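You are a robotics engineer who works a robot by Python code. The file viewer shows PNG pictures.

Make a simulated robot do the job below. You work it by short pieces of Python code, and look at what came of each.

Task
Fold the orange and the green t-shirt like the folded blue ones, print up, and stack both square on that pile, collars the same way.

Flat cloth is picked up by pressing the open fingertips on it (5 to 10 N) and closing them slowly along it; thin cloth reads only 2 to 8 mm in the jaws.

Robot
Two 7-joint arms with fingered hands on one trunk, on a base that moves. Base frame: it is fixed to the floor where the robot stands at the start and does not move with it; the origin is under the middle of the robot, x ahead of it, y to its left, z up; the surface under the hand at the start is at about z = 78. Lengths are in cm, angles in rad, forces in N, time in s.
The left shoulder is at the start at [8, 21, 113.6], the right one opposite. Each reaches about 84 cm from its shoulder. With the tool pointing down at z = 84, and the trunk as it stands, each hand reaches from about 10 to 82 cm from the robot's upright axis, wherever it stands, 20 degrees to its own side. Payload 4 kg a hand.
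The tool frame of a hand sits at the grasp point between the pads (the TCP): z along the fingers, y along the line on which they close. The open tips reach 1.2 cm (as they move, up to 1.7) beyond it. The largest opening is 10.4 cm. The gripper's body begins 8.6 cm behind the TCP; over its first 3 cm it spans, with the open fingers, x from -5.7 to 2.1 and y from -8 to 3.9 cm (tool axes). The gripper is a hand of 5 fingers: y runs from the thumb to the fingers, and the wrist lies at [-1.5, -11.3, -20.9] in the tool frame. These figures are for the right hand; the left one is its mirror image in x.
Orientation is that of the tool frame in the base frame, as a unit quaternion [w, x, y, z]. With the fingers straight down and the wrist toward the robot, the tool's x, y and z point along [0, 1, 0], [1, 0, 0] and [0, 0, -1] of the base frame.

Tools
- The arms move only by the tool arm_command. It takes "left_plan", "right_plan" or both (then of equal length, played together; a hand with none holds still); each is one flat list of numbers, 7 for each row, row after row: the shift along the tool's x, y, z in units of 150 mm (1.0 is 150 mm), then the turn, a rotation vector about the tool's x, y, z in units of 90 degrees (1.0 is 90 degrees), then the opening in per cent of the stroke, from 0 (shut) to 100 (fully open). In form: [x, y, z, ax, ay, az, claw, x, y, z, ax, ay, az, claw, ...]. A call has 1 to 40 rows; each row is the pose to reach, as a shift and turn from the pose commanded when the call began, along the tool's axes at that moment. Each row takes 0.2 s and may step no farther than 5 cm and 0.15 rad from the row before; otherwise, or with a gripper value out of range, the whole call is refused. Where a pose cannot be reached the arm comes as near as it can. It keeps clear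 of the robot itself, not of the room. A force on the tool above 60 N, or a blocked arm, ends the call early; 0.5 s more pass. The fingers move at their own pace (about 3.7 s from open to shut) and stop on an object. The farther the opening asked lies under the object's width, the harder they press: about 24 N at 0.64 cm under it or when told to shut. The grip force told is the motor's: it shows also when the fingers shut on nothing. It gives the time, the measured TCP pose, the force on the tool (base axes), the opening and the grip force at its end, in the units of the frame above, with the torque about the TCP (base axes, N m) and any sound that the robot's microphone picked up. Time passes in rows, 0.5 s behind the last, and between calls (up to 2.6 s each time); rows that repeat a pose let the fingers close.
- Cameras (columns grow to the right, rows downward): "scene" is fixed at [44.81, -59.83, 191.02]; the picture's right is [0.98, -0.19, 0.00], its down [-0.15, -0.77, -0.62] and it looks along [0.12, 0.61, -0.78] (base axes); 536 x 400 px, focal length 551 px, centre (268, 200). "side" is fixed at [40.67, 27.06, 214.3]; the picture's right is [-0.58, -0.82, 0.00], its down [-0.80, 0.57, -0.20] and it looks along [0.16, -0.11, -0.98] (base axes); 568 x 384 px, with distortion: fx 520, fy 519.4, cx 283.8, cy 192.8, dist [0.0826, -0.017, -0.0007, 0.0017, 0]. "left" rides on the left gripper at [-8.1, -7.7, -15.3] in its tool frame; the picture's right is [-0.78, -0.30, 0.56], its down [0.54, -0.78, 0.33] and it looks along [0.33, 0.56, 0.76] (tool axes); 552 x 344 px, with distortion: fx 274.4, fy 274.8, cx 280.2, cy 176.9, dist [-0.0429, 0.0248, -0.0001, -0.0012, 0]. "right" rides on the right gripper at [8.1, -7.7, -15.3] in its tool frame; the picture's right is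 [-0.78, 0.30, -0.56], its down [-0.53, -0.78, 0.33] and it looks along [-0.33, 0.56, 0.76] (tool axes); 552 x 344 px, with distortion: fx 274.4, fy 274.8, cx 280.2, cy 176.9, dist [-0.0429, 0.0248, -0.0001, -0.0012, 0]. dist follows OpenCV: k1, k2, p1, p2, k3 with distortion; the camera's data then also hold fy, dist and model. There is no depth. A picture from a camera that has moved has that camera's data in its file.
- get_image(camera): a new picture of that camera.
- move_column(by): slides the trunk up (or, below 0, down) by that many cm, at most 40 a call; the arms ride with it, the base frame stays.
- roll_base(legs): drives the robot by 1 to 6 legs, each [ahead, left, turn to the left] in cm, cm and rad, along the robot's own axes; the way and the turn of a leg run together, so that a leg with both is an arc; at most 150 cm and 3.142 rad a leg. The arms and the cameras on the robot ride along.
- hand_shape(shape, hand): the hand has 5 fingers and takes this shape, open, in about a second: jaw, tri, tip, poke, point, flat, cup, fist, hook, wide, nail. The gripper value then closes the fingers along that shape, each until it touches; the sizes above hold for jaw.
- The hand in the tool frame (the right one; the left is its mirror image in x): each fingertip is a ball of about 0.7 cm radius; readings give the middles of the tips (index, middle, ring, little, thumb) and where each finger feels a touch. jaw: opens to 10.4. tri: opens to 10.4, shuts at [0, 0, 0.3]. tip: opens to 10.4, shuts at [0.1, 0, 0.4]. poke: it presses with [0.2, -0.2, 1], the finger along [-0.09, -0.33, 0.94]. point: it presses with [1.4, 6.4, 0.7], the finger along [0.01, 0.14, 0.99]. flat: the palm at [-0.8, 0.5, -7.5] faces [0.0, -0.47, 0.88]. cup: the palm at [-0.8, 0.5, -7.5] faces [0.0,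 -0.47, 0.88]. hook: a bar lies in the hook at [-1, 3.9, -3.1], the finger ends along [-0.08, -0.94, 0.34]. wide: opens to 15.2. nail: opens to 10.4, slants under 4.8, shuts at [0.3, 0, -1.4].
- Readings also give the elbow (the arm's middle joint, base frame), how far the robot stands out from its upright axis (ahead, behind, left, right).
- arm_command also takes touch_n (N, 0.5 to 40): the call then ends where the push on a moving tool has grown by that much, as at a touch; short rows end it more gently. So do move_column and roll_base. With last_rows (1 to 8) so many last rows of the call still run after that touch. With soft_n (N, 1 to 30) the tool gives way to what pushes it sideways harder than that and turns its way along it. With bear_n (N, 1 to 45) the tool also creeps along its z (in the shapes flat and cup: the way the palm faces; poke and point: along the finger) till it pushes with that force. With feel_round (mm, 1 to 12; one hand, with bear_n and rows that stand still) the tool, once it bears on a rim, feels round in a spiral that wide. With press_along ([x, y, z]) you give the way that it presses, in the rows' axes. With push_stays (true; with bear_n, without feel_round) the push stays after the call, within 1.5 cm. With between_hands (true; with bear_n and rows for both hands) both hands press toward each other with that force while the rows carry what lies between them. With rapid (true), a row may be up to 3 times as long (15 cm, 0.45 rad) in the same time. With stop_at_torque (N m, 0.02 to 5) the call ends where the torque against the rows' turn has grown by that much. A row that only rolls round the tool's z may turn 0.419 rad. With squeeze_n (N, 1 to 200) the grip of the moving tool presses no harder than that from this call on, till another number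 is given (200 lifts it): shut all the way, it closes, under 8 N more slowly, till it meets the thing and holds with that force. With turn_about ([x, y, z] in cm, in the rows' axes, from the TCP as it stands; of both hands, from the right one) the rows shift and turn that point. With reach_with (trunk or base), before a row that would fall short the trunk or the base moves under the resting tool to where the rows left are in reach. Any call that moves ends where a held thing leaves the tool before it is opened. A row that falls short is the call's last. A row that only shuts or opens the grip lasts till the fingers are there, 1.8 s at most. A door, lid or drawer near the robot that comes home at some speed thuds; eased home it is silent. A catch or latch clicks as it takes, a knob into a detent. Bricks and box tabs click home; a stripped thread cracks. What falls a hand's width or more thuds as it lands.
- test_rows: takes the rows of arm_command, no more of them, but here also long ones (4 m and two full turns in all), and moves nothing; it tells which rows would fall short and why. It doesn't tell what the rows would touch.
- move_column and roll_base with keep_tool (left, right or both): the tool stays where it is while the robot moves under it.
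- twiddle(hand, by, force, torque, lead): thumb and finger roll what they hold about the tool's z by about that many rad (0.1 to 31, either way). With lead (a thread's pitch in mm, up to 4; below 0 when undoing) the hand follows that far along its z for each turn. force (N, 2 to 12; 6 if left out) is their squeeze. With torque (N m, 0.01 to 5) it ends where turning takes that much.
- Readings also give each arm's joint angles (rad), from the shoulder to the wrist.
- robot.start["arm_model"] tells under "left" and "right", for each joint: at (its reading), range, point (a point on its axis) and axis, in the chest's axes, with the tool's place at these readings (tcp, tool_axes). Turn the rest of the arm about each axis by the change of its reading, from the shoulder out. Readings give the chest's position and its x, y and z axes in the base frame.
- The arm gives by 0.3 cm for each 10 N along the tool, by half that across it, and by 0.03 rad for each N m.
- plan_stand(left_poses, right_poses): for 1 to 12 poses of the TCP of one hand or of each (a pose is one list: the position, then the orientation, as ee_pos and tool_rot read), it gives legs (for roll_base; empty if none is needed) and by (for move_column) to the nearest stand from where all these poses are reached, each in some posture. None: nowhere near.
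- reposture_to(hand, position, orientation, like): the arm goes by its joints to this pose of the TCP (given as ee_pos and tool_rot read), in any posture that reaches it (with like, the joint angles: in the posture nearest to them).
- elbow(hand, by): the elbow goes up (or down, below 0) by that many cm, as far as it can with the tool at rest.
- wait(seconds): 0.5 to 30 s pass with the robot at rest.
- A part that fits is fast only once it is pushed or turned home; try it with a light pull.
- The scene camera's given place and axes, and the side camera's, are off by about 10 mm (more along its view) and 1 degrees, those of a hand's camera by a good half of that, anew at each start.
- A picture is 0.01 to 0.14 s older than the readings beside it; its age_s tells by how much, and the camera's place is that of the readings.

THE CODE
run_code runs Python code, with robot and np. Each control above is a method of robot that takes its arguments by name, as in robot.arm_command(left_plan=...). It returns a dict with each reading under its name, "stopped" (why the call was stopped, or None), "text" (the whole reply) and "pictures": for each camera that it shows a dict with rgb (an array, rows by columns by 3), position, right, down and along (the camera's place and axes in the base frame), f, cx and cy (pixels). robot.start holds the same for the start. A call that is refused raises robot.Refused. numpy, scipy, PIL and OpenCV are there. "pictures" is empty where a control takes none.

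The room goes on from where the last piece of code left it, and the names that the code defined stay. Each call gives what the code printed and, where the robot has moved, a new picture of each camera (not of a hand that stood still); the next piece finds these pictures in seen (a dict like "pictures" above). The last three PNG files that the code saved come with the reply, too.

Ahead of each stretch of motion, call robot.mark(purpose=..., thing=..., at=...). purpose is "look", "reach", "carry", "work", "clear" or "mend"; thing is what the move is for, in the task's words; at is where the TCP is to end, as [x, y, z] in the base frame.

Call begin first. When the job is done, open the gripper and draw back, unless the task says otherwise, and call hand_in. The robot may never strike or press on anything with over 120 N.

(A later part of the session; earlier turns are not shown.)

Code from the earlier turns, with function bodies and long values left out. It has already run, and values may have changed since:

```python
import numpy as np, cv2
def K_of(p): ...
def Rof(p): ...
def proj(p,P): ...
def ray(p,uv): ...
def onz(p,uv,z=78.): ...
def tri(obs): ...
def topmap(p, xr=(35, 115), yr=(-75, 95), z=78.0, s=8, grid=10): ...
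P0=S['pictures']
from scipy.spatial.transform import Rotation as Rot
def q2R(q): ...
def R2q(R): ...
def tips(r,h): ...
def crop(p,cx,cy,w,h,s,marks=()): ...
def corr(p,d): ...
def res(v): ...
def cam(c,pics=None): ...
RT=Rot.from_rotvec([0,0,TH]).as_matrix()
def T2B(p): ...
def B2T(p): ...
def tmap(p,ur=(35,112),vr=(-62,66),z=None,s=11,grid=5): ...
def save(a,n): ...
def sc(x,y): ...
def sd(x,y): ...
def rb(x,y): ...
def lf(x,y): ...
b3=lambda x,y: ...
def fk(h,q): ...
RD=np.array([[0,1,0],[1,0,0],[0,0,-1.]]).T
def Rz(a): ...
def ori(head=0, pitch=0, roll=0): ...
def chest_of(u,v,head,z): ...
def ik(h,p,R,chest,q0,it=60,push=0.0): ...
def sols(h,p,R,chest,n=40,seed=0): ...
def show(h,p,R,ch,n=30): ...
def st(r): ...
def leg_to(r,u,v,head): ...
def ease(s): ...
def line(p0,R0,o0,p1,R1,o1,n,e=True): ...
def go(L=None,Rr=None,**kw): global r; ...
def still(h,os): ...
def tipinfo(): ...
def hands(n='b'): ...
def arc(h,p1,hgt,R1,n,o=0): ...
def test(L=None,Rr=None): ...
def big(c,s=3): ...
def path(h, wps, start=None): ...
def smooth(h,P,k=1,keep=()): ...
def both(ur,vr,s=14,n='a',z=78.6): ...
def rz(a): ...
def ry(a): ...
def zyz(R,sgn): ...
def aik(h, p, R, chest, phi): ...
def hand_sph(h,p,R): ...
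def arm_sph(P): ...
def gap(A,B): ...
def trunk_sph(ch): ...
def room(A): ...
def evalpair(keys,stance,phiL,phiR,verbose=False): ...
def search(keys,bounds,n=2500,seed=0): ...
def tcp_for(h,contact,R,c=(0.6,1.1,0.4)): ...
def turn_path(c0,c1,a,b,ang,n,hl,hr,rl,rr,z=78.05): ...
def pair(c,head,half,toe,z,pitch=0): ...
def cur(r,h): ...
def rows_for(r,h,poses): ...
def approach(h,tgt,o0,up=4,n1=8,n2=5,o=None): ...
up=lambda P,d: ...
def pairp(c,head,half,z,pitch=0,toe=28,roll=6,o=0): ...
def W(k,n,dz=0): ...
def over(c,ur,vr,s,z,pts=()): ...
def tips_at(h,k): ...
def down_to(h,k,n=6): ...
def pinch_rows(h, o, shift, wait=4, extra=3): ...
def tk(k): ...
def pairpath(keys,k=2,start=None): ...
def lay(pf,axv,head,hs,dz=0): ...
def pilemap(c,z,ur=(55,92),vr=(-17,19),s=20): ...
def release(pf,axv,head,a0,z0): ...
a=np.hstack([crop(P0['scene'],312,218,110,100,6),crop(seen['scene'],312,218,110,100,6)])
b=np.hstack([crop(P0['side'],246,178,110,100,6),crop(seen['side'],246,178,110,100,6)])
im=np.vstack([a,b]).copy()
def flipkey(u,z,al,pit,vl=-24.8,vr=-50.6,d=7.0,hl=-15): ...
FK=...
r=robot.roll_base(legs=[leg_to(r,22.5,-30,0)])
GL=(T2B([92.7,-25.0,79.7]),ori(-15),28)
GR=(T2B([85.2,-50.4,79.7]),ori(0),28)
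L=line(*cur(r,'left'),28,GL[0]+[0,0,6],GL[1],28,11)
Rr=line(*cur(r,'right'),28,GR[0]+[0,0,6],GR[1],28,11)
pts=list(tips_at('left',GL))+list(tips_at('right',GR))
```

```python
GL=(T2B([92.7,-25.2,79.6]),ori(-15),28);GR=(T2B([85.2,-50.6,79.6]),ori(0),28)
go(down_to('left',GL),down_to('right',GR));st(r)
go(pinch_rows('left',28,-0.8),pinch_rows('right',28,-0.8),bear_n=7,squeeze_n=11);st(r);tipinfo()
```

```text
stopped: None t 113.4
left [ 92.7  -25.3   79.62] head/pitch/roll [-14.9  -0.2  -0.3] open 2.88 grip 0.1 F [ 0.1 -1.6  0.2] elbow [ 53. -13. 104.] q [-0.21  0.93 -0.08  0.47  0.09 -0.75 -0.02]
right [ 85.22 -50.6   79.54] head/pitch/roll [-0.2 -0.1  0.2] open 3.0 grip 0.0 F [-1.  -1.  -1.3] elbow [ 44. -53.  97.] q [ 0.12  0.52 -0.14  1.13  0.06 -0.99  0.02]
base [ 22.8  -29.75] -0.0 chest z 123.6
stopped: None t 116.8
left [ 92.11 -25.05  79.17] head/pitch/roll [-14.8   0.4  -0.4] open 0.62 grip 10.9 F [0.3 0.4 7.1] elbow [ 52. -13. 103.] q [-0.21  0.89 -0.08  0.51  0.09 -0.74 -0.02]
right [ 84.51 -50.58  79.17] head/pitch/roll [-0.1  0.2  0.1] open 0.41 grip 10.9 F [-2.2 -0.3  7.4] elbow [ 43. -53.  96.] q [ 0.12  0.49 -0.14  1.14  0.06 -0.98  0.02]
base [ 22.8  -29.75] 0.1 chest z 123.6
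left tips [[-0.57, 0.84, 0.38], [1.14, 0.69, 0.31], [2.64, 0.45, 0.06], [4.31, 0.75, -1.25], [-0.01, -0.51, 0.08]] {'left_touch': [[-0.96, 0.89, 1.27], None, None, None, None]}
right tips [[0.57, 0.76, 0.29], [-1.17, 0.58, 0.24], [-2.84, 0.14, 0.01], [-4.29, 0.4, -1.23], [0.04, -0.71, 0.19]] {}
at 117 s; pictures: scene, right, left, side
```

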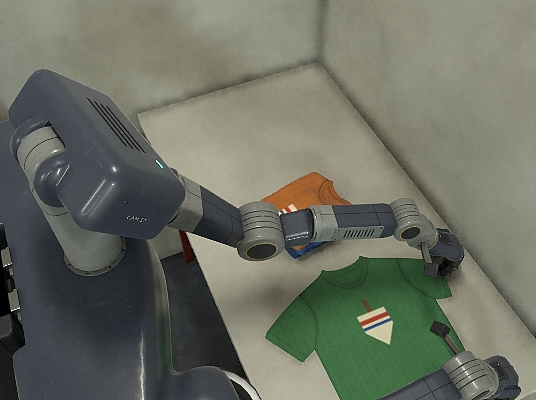

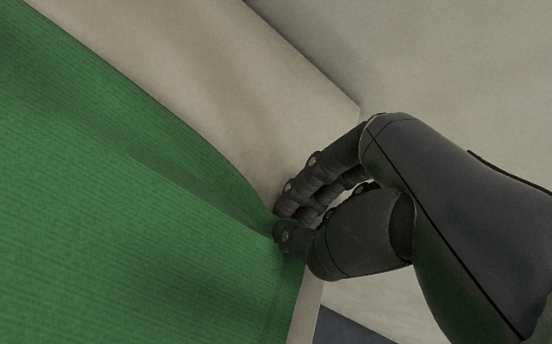

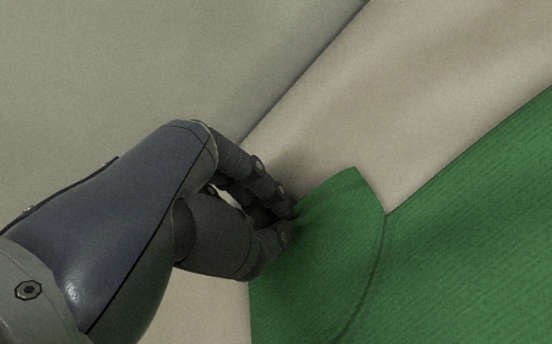

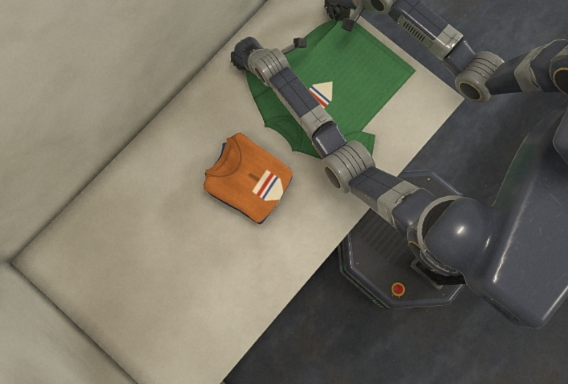

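```python
def flippath(keys,k0,vl=-25.05,vr=-50.5,d=7.6):
    A=[np.array(k0,float)]
    for k,n in keys:
        a=A[-1];A+=[a+(np.array(k,float)-a)*i/n for i in range(1,n+1)]
    A=np.array(A)
    for _ in range(2):A[1:-1]=(A[:-2]+2*A[1:-1]+A[2:])/4
    K=[flipkey(*a,vl=vl,vr=vr,d=d) for a in A[1:]]
    return [k[0] for k in K],[k[1] for k in K]
L,Rr=flippath([((85.5,82,28,3),5),((89.3,91,68,14),8),((92,105,85,28),9),((93.5,115,89,38),7),((94,117.8,90,40),4)],(84.5,79,0,0))
if test(L,Rr):
    robot.mark(purpose='work',thing='green t-shirt',at=list(L[-1][0]))
    go(L,Rr);st(r)
```

```text
every row is in reach
stopped: None t 124.1
left [ 94.13 -25.29 125.26] head/pitch/roll [-19.5  37.7  12.6] open 0.55 grip 10.9 F [-0.5 -1.4 -1.8] elbow [ 57. -14. 110.] q [-0.2   1.17 -0.13  1.33 -0.06 -1.18 -0.02]
right [ 94.04 -50.55 117.66] head/pitch/roll [-0.  40.  -0.1] open 0.36 grip 10.8 F [-1.8  1.   0.2] elbow [ 53. -53. 103.] q [ 0.1   0.89 -0.1   1.51  0.05 -1.06  0.04]
base [ 22.8  -29.75] -0.0 chest z 123.59
at 124 s; pictures: scene, right, left, side
```

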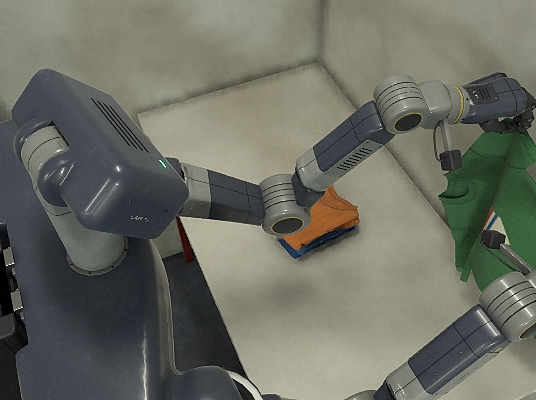

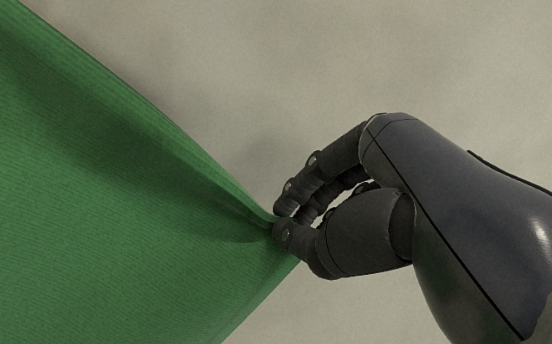

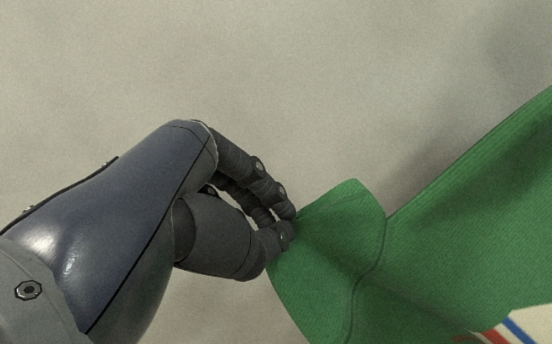

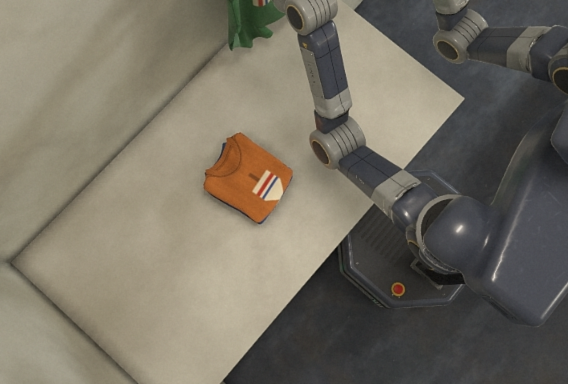

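```python
save(np.hstack([crop(seen['scene'],476,215,120,200,4),cv2.resize(crop(seen['side'],255,35,90,70,10),(1028,800))]),'a')
for n,o in dict(tip=[('scene',(463,281)),('side',(231,50))]).items():
    X,e=tri([(cam(c),uv) for c,uv in o]);print(n,B2T(X),e)
```

```text
origin 416 115 scale 4
origin 210 0 scale 10
tip [102.84 -26.07  69.76] [array([ 3.2, -1. ]), array([1.4, 2.5])]
at 124 s; pictures: a.png
```

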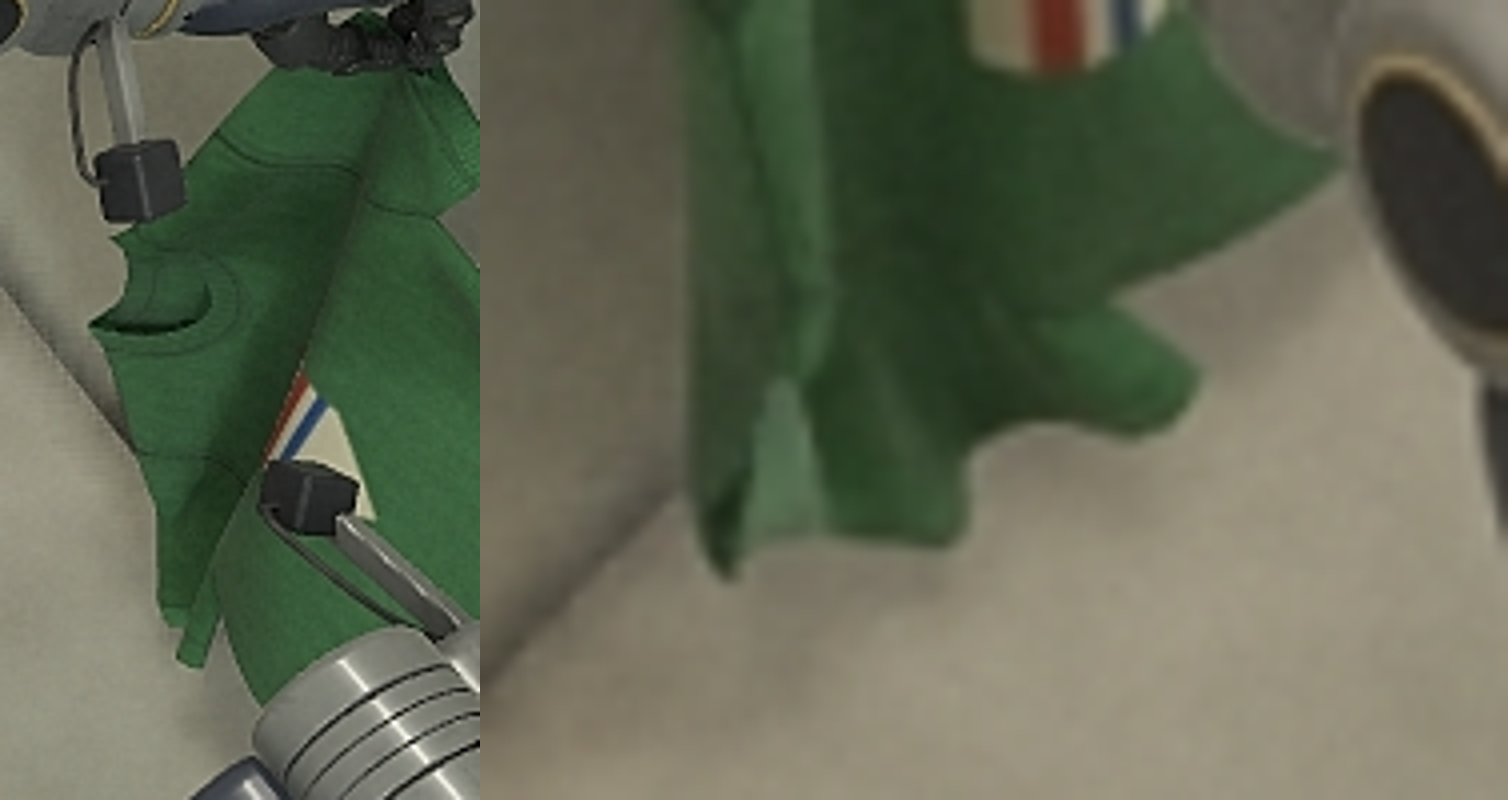

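```python
L,Rr=flippath([((93.5,115.3,90,39),3),((89,112.3,91,36),4),((81,104,93,27),7),((71,93.5,101,15),8),((62,85.5,122,5),8),((56,82.3,142,-3),5),((52,81.3,152,-8),4)],(94,117.8,90,40))
if test(L,Rr):
    robot.mark(purpose='work',thing='green t-shirt',at=list(L[-1][0]))
    go(L,Rr);st(r)
```

```text
every row is in reach
stopped: None t 133.6
left [ 45.38 -24.94  84.74] head/pitch/roll [-15.6  -7.5  -2.2] open 0.55 grip 10.5 F [-2.2 -1.1  0.7] elbow [16. -1. 98.] q [-0.45 -0.51 -0.39  2.28 -0.39 -1.32  0.49]
right [ 51.89 -50.44  81.39] head/pitch/roll [-0.1 -7.9  0. ] open 0.36 grip 10.6 F [ 0.2 -1.5  2.1] elbow [ 14. -48.  99.] q [ 0.19 -0.53 -0.06  2.2   0.04 -1.17 -0.14]
base [ 22.8  -29.75] -0.0 chest z 123.57
at 134 s; pictures: scene, right, left, side
```

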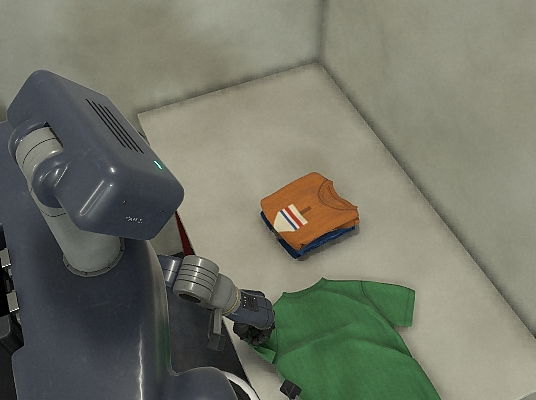

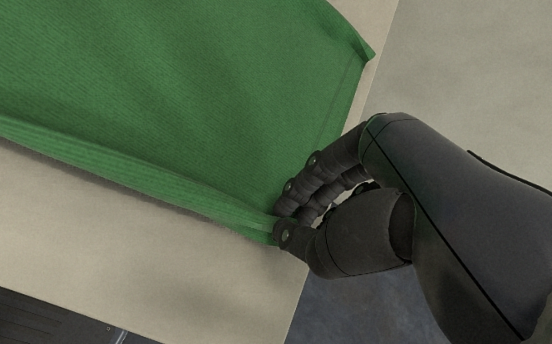

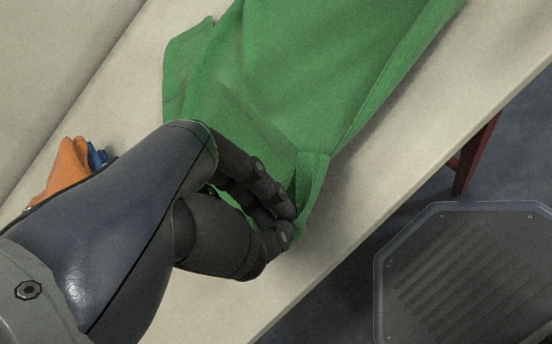

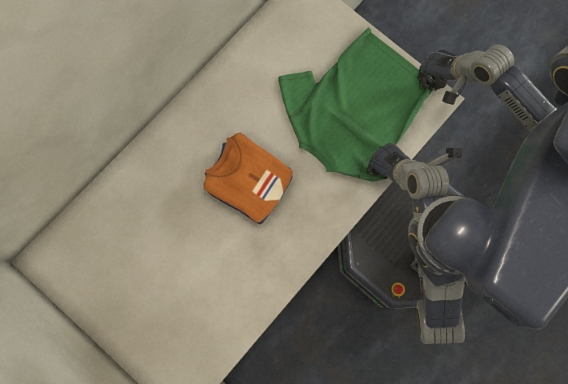

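```python
both((40,95),(-58,-8),15,z=78.5)
save(np.hstack([tmap(cam('left'),ur=(40,95),vr=(-58,-8),s=15,z=78.5),tmap(cam('right'),ur=(40,95),vr=(-58,-8),s=15,z=78.5)]),'c')
```

```text
at 134 s; pictures: a.png, c.png
```

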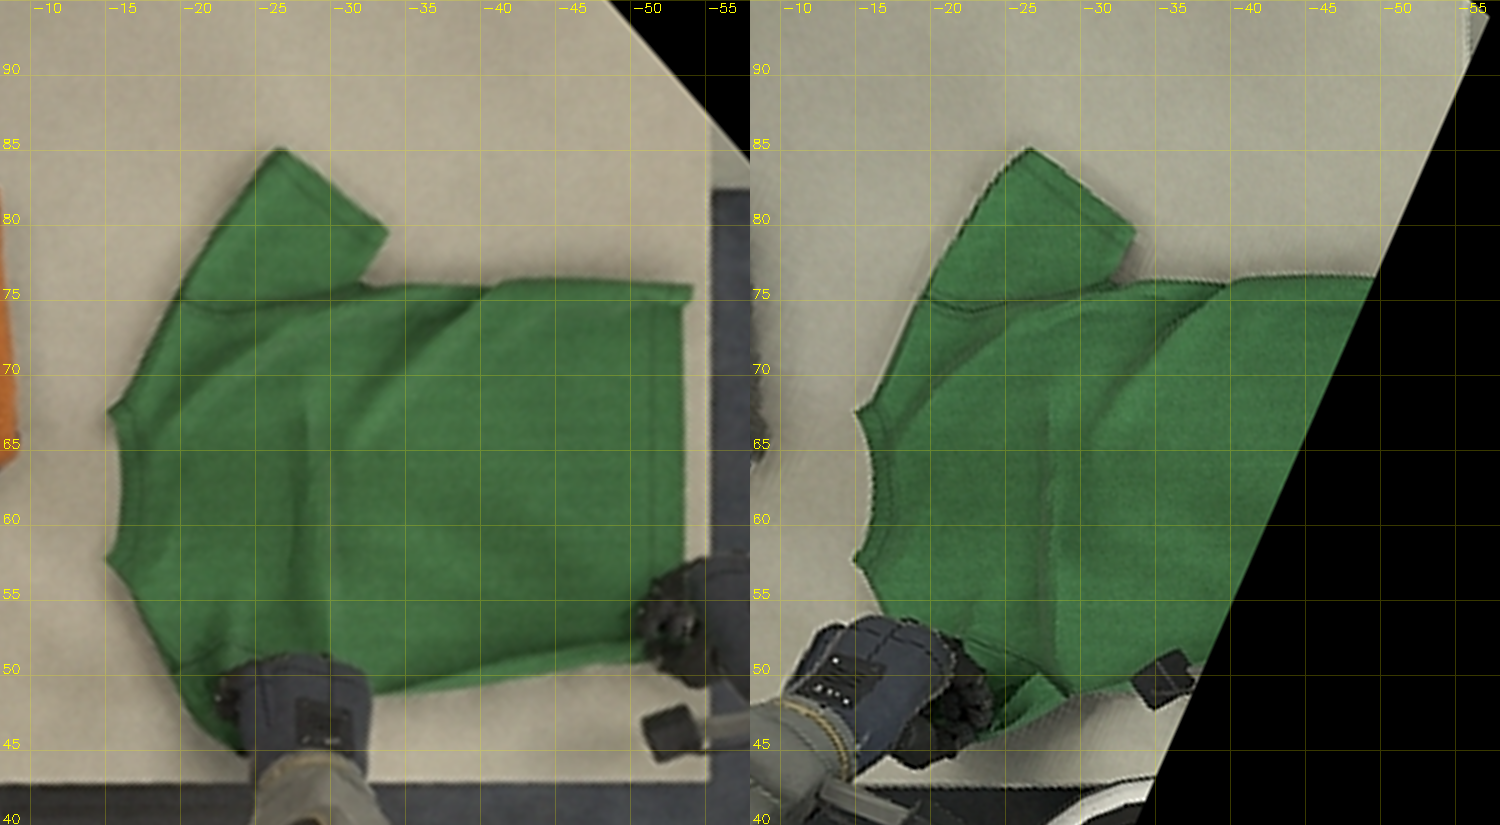

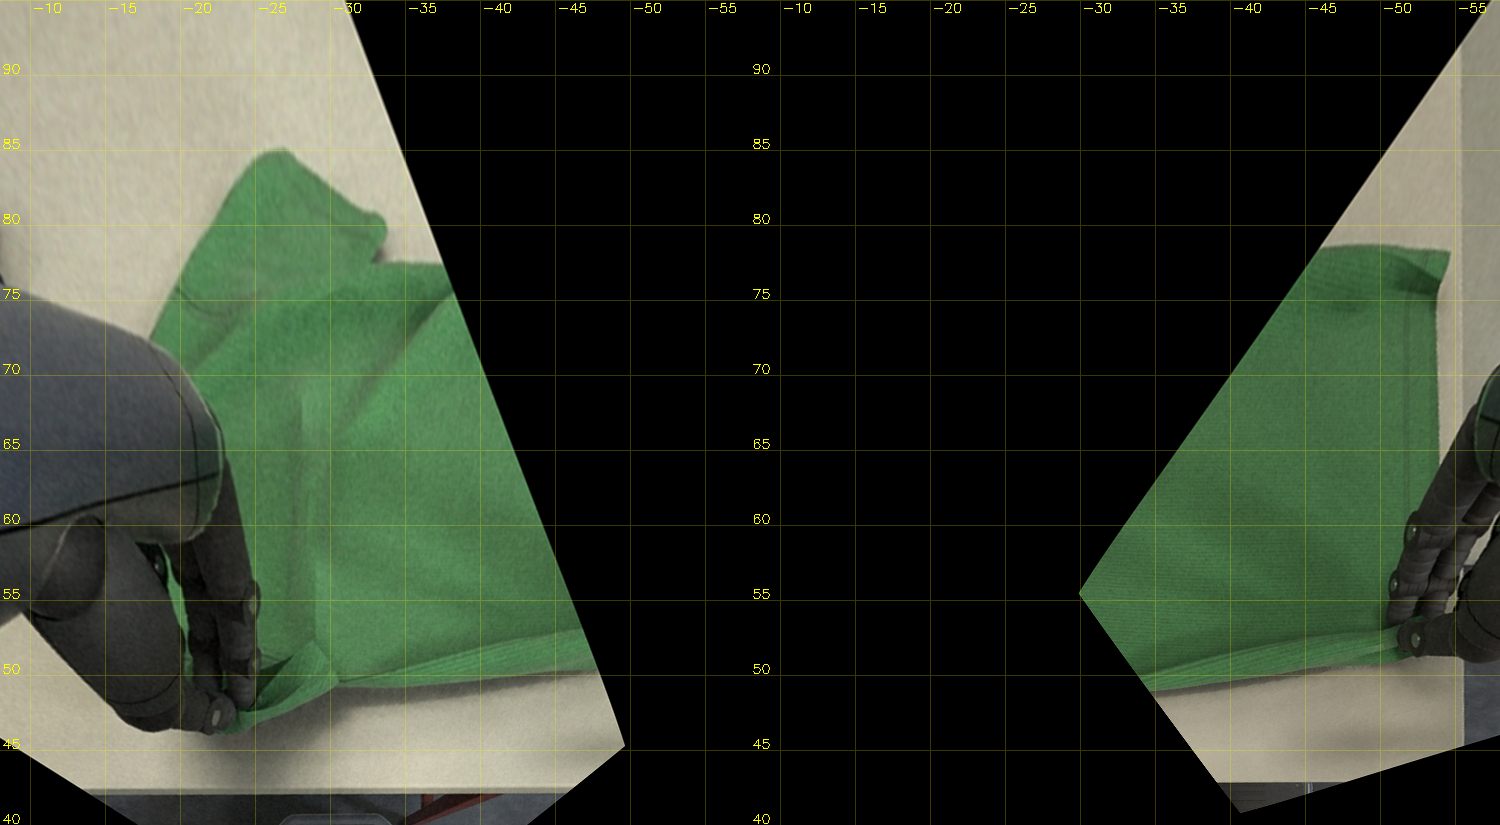

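```python
L=smooth('left',path('left',[([49,-25,87.3],ori(-13,-8),0,4),([54.5,-25,87.8],ori(-10,-10),0,4),([60,-25,85.5],ori(-8,-13),0,4),([63.2,-25,81.3],ori(-6,-15),0,5)]))
Rr=smooth('right',path('right',[([52.8,-50.5,82],ori(0,-8),0,4),([54.2,-50.6,82.4],ori(0,-10),0,4),([55.8,-50.7,81.9],ori(0,-13),0,4),([57,-50.7,80.9],ori(0,-15),0,5)]))
if test(L,Rr):
    robot.mark(purpose='work',thing='green t-shirt',at=list(L[-1][0]))
    go(L,Rr);st(r)
```

```text
every row is in reach
stopped: None t 137.6
left [ 63.22 -24.99  81.23] head/pitch/roll [ -5.8 -14.9  -0.1] open 0.55 grip 11.0 F [-2.5 -1.7  0.2] elbow [33. -9. 94.] q [-0.24  0.15 -0.27  1.72 -0.11 -1.51  0.4 ]
right [ 57.05 -50.75  80.78] head/pitch/roll [  0.4 -15.1   0.3] open 0.36 grip 10.6 F [-2.5 -1.1 -1. ] elbow [ 23. -50.  95.] q [ 0.18 -0.2  -0.09  2.02  0.02 -1.44 -0.1 ]
base [ 22.8  -29.75] -0.0 chest z 123.57
at 138 s; pictures: scene, right, left, side
```

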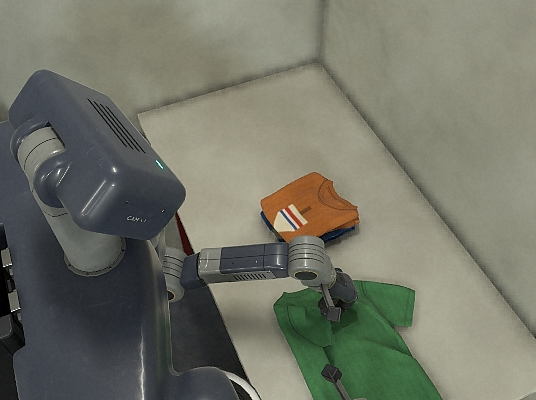

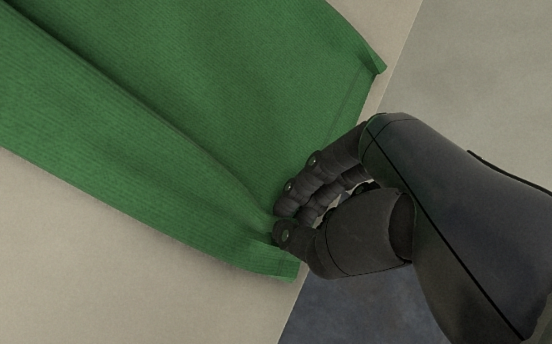

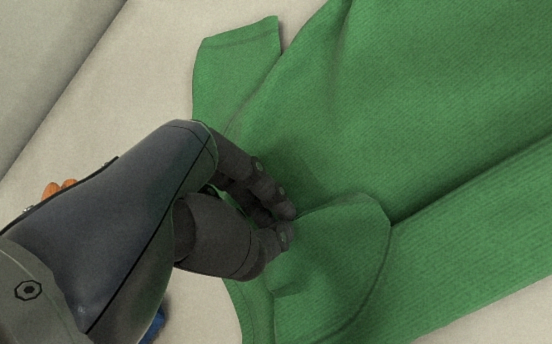

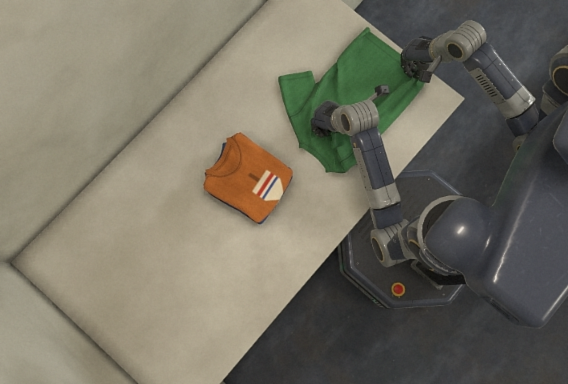

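```python
both((45,90),(-58,-8),15,z=78.7)
save(np.hstack([tmap(cam('left'),ur=(45,90),vr=(-58,-8),s=15,z=78.7),tmap(cam('right'),ur=(45,90),vr=(-58,-8),s=15,z=78.7)]),'c')
```

```text
at 138 s; pictures: a.png, c.png
```

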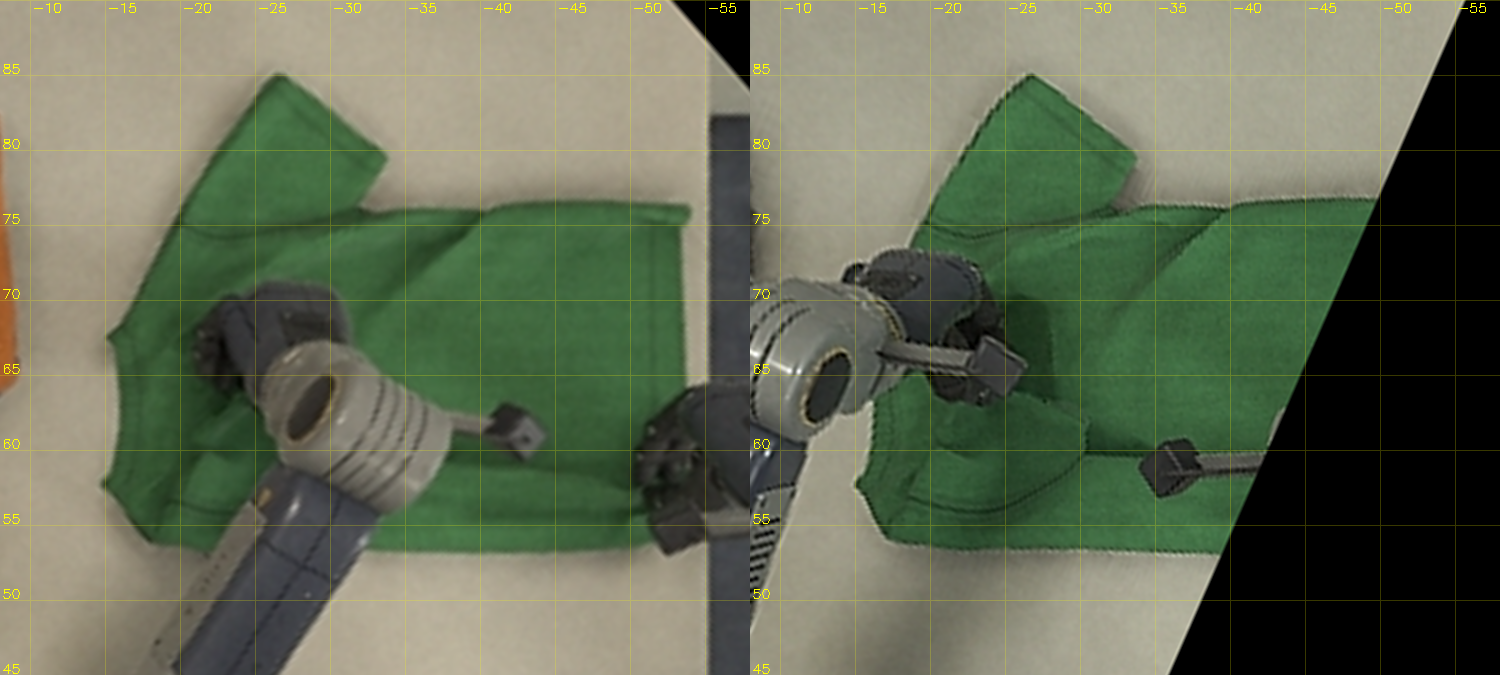

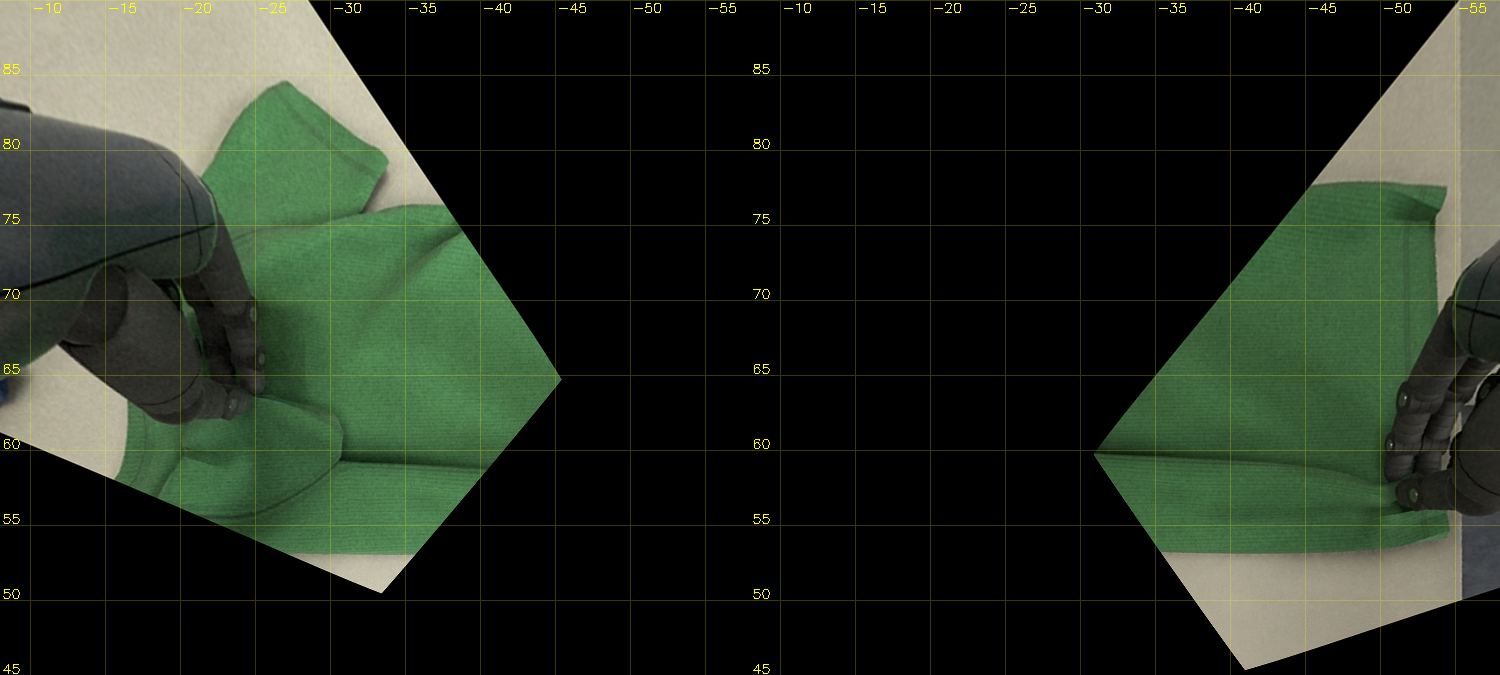

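```python
L=path('left',[([65.6,-25,81.2],ori(-6,-12),0,4)]);Rr=path('right',[([58.8,-50.7,80.7],ori(0,-12),0,4)])
L+=path('left',[([67.6,-25,81.2],ori(-8,0),30,6),([70.5,-25.3,81.3],ori(-10,2),30,3),([75,-26.5,86],ori(-15,0),30,4),([82,-28,86],ori(-18,0),28,4)],start=(L[-1][0],L[-1][1],8))
Rr+=path('right',[([60.6,-50.7,80.8],ori(0,0),30,6),([63.3,-50.7,80.9],ori(0,2),30,3),([68,-50.8,86],ori(0,0),30,4),([74.5,-50.9,86],ori(0,0),28,4)],start=(Rr[-1][0],Rr[-1][1],8))
L=smooth('left',L);Rr=smooth('right',Rr)
if test(L,Rr): go(L,Rr);st(r)
```

```text
every row is in reach
stopped: None t 142.4
left [ 81.97 -27.99  86.05] head/pitch/roll [-18.1  -0.    0. ] open 2.88 grip 0.1 F [-0.1 -1.7 -0.1] elbow [ 45. -11.  98.] q [-0.19  0.59 -0.23  1.25  0.07 -1.18  0.1 ]
right [ 74.53 -50.91  86.07] head/pitch/roll [-0.1 -0.1 -0.4] open 3.07 grip 0.2 F [-1.4 -1.3 -0.5] elbow [ 36. -52.  94.] q [ 0.14  0.24 -0.11  1.72  0.03 -1.31 -0.02]
base [ 22.8  -29.75] -0.0 chest z 123.57
at 142 s; pictures: scene, right, left, side
```

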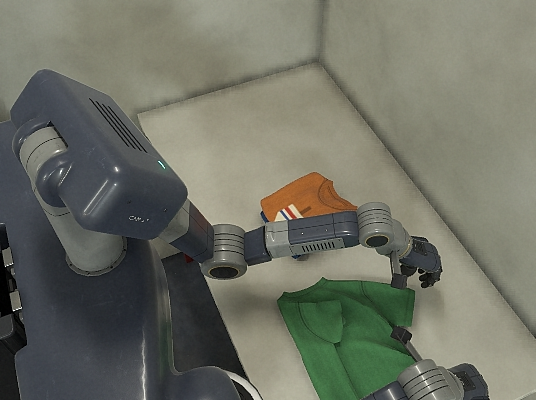

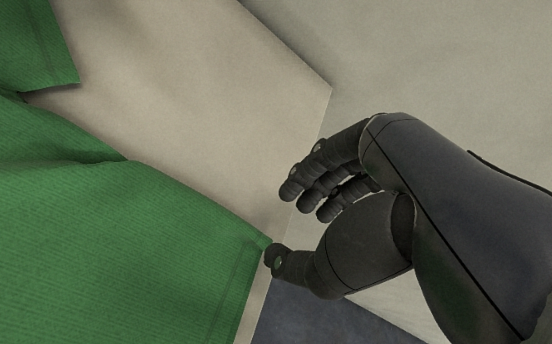

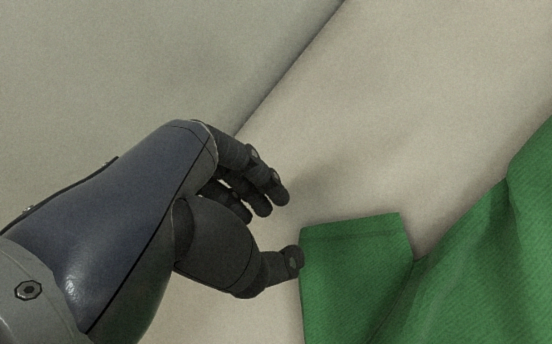

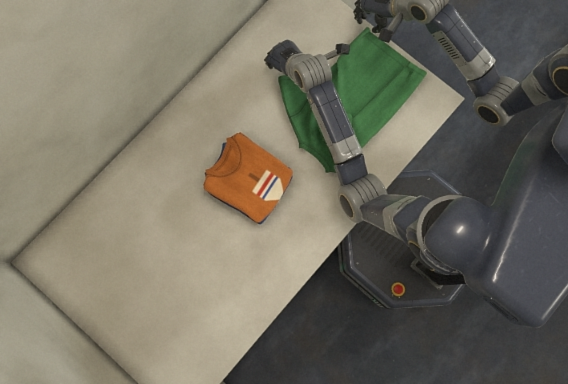

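```python
both((48,90),(-58,-8),15,z=78.7)
save(np.hstack([over('left',(68,92),(-42,-16),28,78.5),over('right',(62,86),(-58,-32),28,78.5)]),'c')
save(crop(seen['right'],220,220,240,200,4),'b')
```

```text
origin 100 120 scale 4
at 142 s; pictures: a.png, c.png, b.png
```

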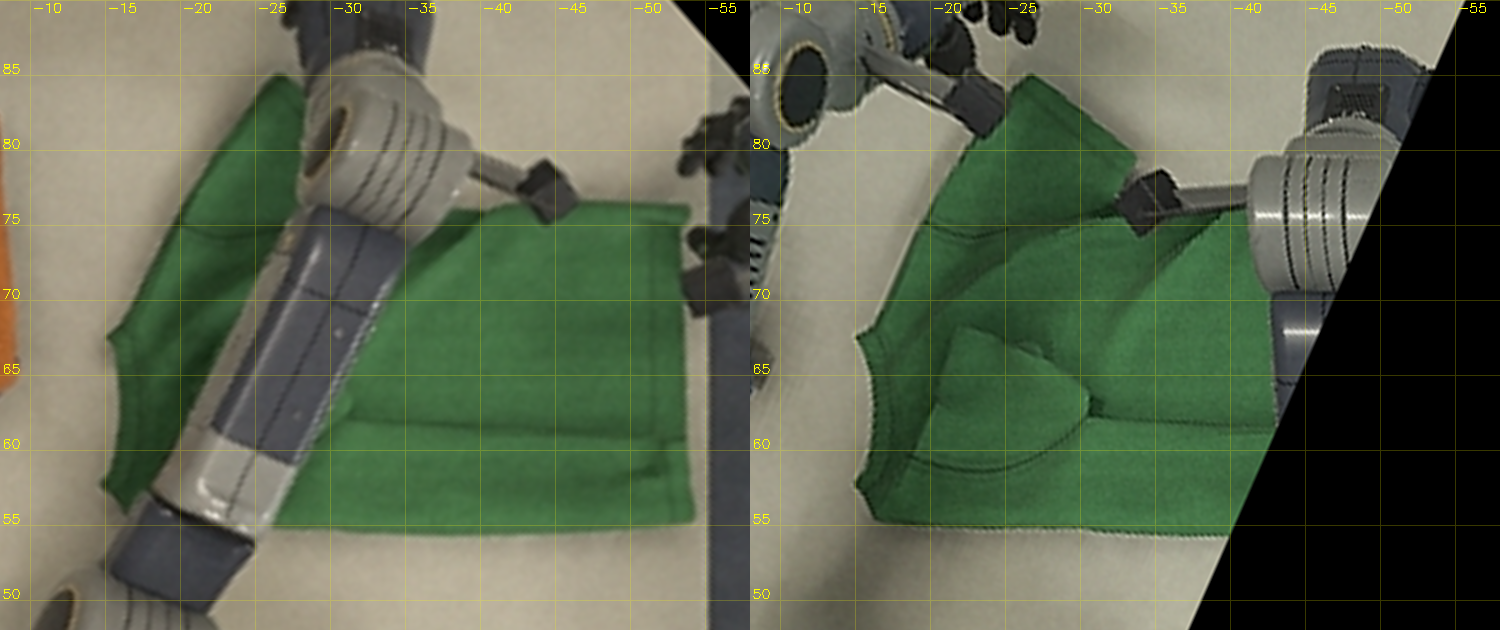

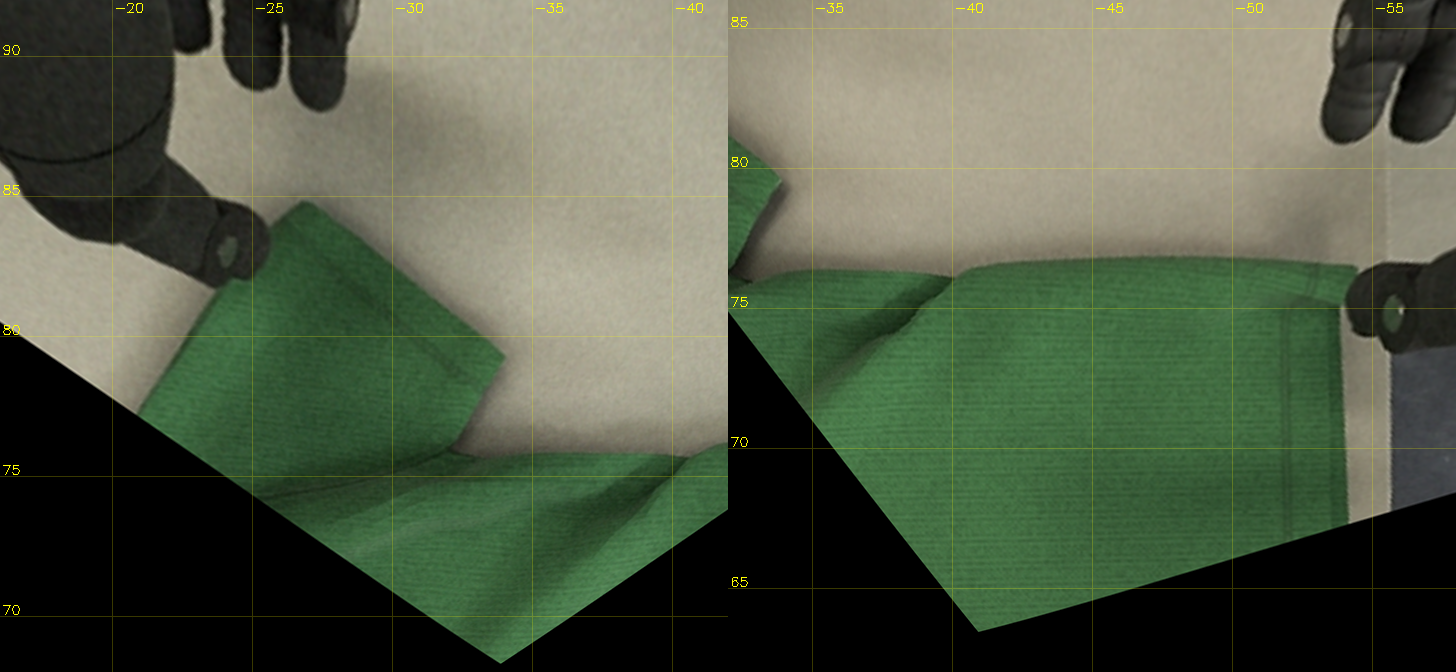

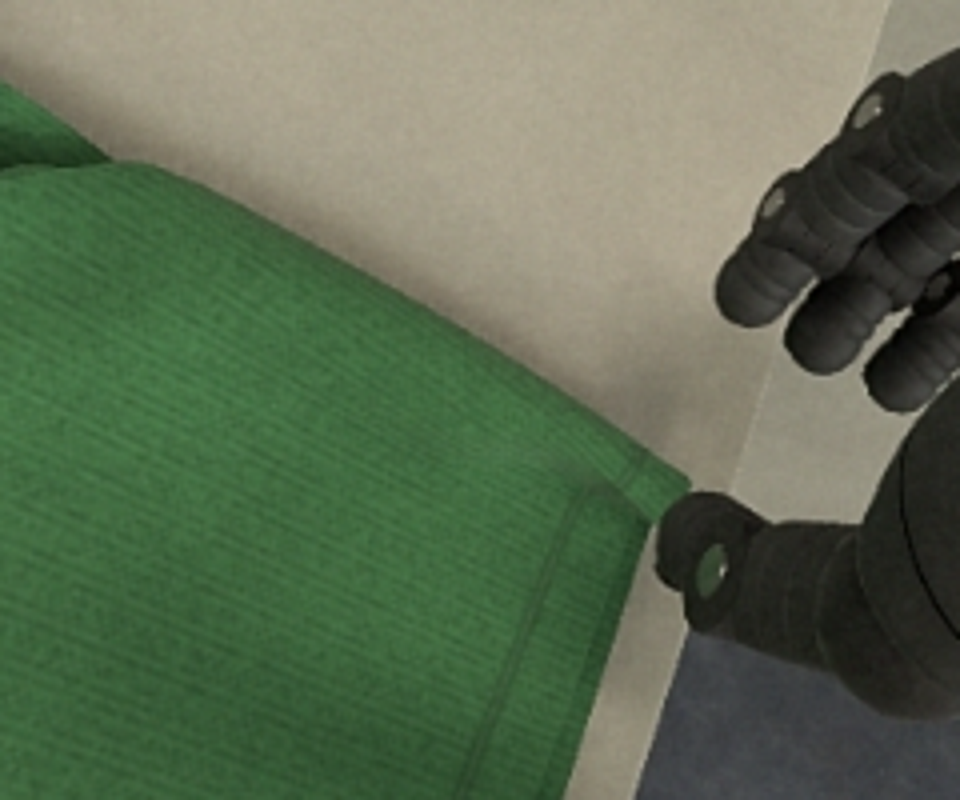

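```python
GL=(T2B([82.1,-28.1,79.6]),ori(-22),25);GR=(T2B([75.2,-50.9,79.6]),ori(0),25)
print(tips_at('left',GL),tips_at('right',GR))
robot.mark(purpose='reach',thing='green t-shirt',at=list(GL[0]))
go(down_to('left',GL),down_to('right',GR));st(r)
go(pinch_rows('left',25,-0.5),pinch_rows('right',25,-0.5),bear_n=7,squeeze_n=9);st(r);tipinfo()
```

```text
[[ 83.84 -29.37  79.19]
 [ 84.58 -27.95  79.2 ]
 [ 85.14 -26.45  79.64]
 [ 79.92 -27.24  79.25]] [[ 77.41 -50.31  79.16]
 [ 77.32 -52.08  79.23]
 [ 77.39 -53.7   79.64]
 [ 72.97 -50.89  79.35]]
stopped: None t 144.6
left [ 82.11 -28.1   79.6 ] head/pitch/roll [-21.8   0.2   0. ] open 2.76 grip 0.0 F [-0.6  1.  -0.6] elbow [ 44. -11.  97.] q [-0.18  0.55 -0.24  1.09  0.12 -0.98  0.01]
right [ 75.16 -50.92  79.55] head/pitch/roll [-0.1  0.   0.2] open 2.52 grip 0.0 F [-1.3  0.  -0.8] elbow [ 34. -52.  94.] q [ 0.14  0.19 -0.11  1.55  0.04 -1.09 -0.03]
base [ 22.8  -29.75] -0.0 chest z 123.57
stopped: None t 148.1
left [ 81.81 -27.99  79.14] head/pitch/roll [-21.7   0.7  -0. ] open 0.86 grip 8.5 F [0.6 0.2 7.4] elbow [ 44. -11.  97.] q [-0.18  0.53 -0.24  1.1   0.11 -0.95  0.01]
right [ 74.7  -50.84  79.05] head/pitch/roll [-0.1  0.3  0.1] open 1.08 grip 9.2 F [-0.6 -0.8  6.1] elbow [ 34. -51.  94.] q [ 0.14  0.17 -0.11  1.55  0.04 -1.06 -0.03]
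base [ 22.8  -29.76] -0.0 chest z 123.57
left tips [[-0.64, 1.06, 0.27], [1.12, 0.81, 0.16], [2.74, 0.58, -0.01], [4.39, 0.83, -1.18], [-0.11, -0.59, 0.04]] {'left_touch': [[-0.99, 0.92, 1.12], None, None, None, None]}
right tips [[0.6, 1.04, 0.34], [-1.07, 1.09, 0.28], [-2.84, 0.79, 0.09], [-4.22, 1.01, -1.18], [0.05, -0.36, -0.02]] {'right_touch': [[0.98, 0.99, 1.12], [-0.68, 0.84, 1.06], None, None, None]}
at 148 s; pictures: scene, right, left, side
```

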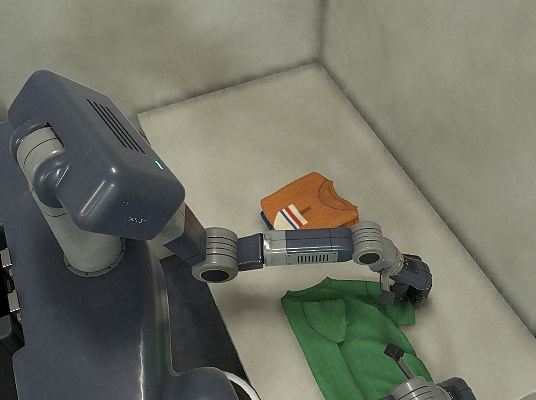

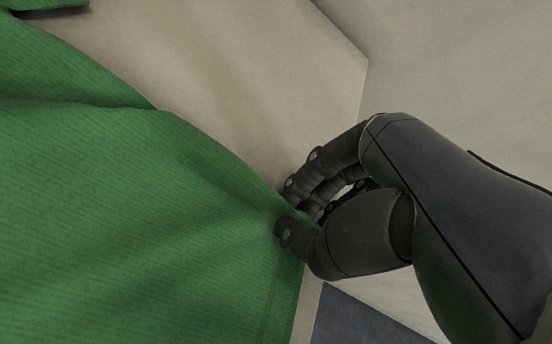

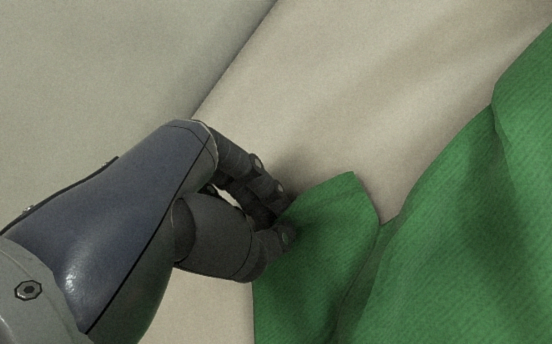

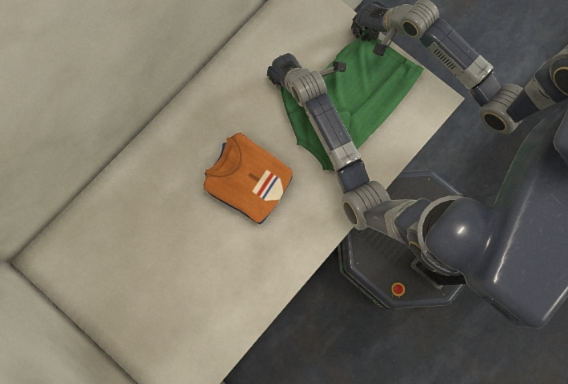

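```python
both((48,90),(-58,-8),15,z=78.7);hands()
```

```text
origin 190 130 scale 4
origin 190 130 scale 4
at 148 s; pictures: a.png, b.png
```

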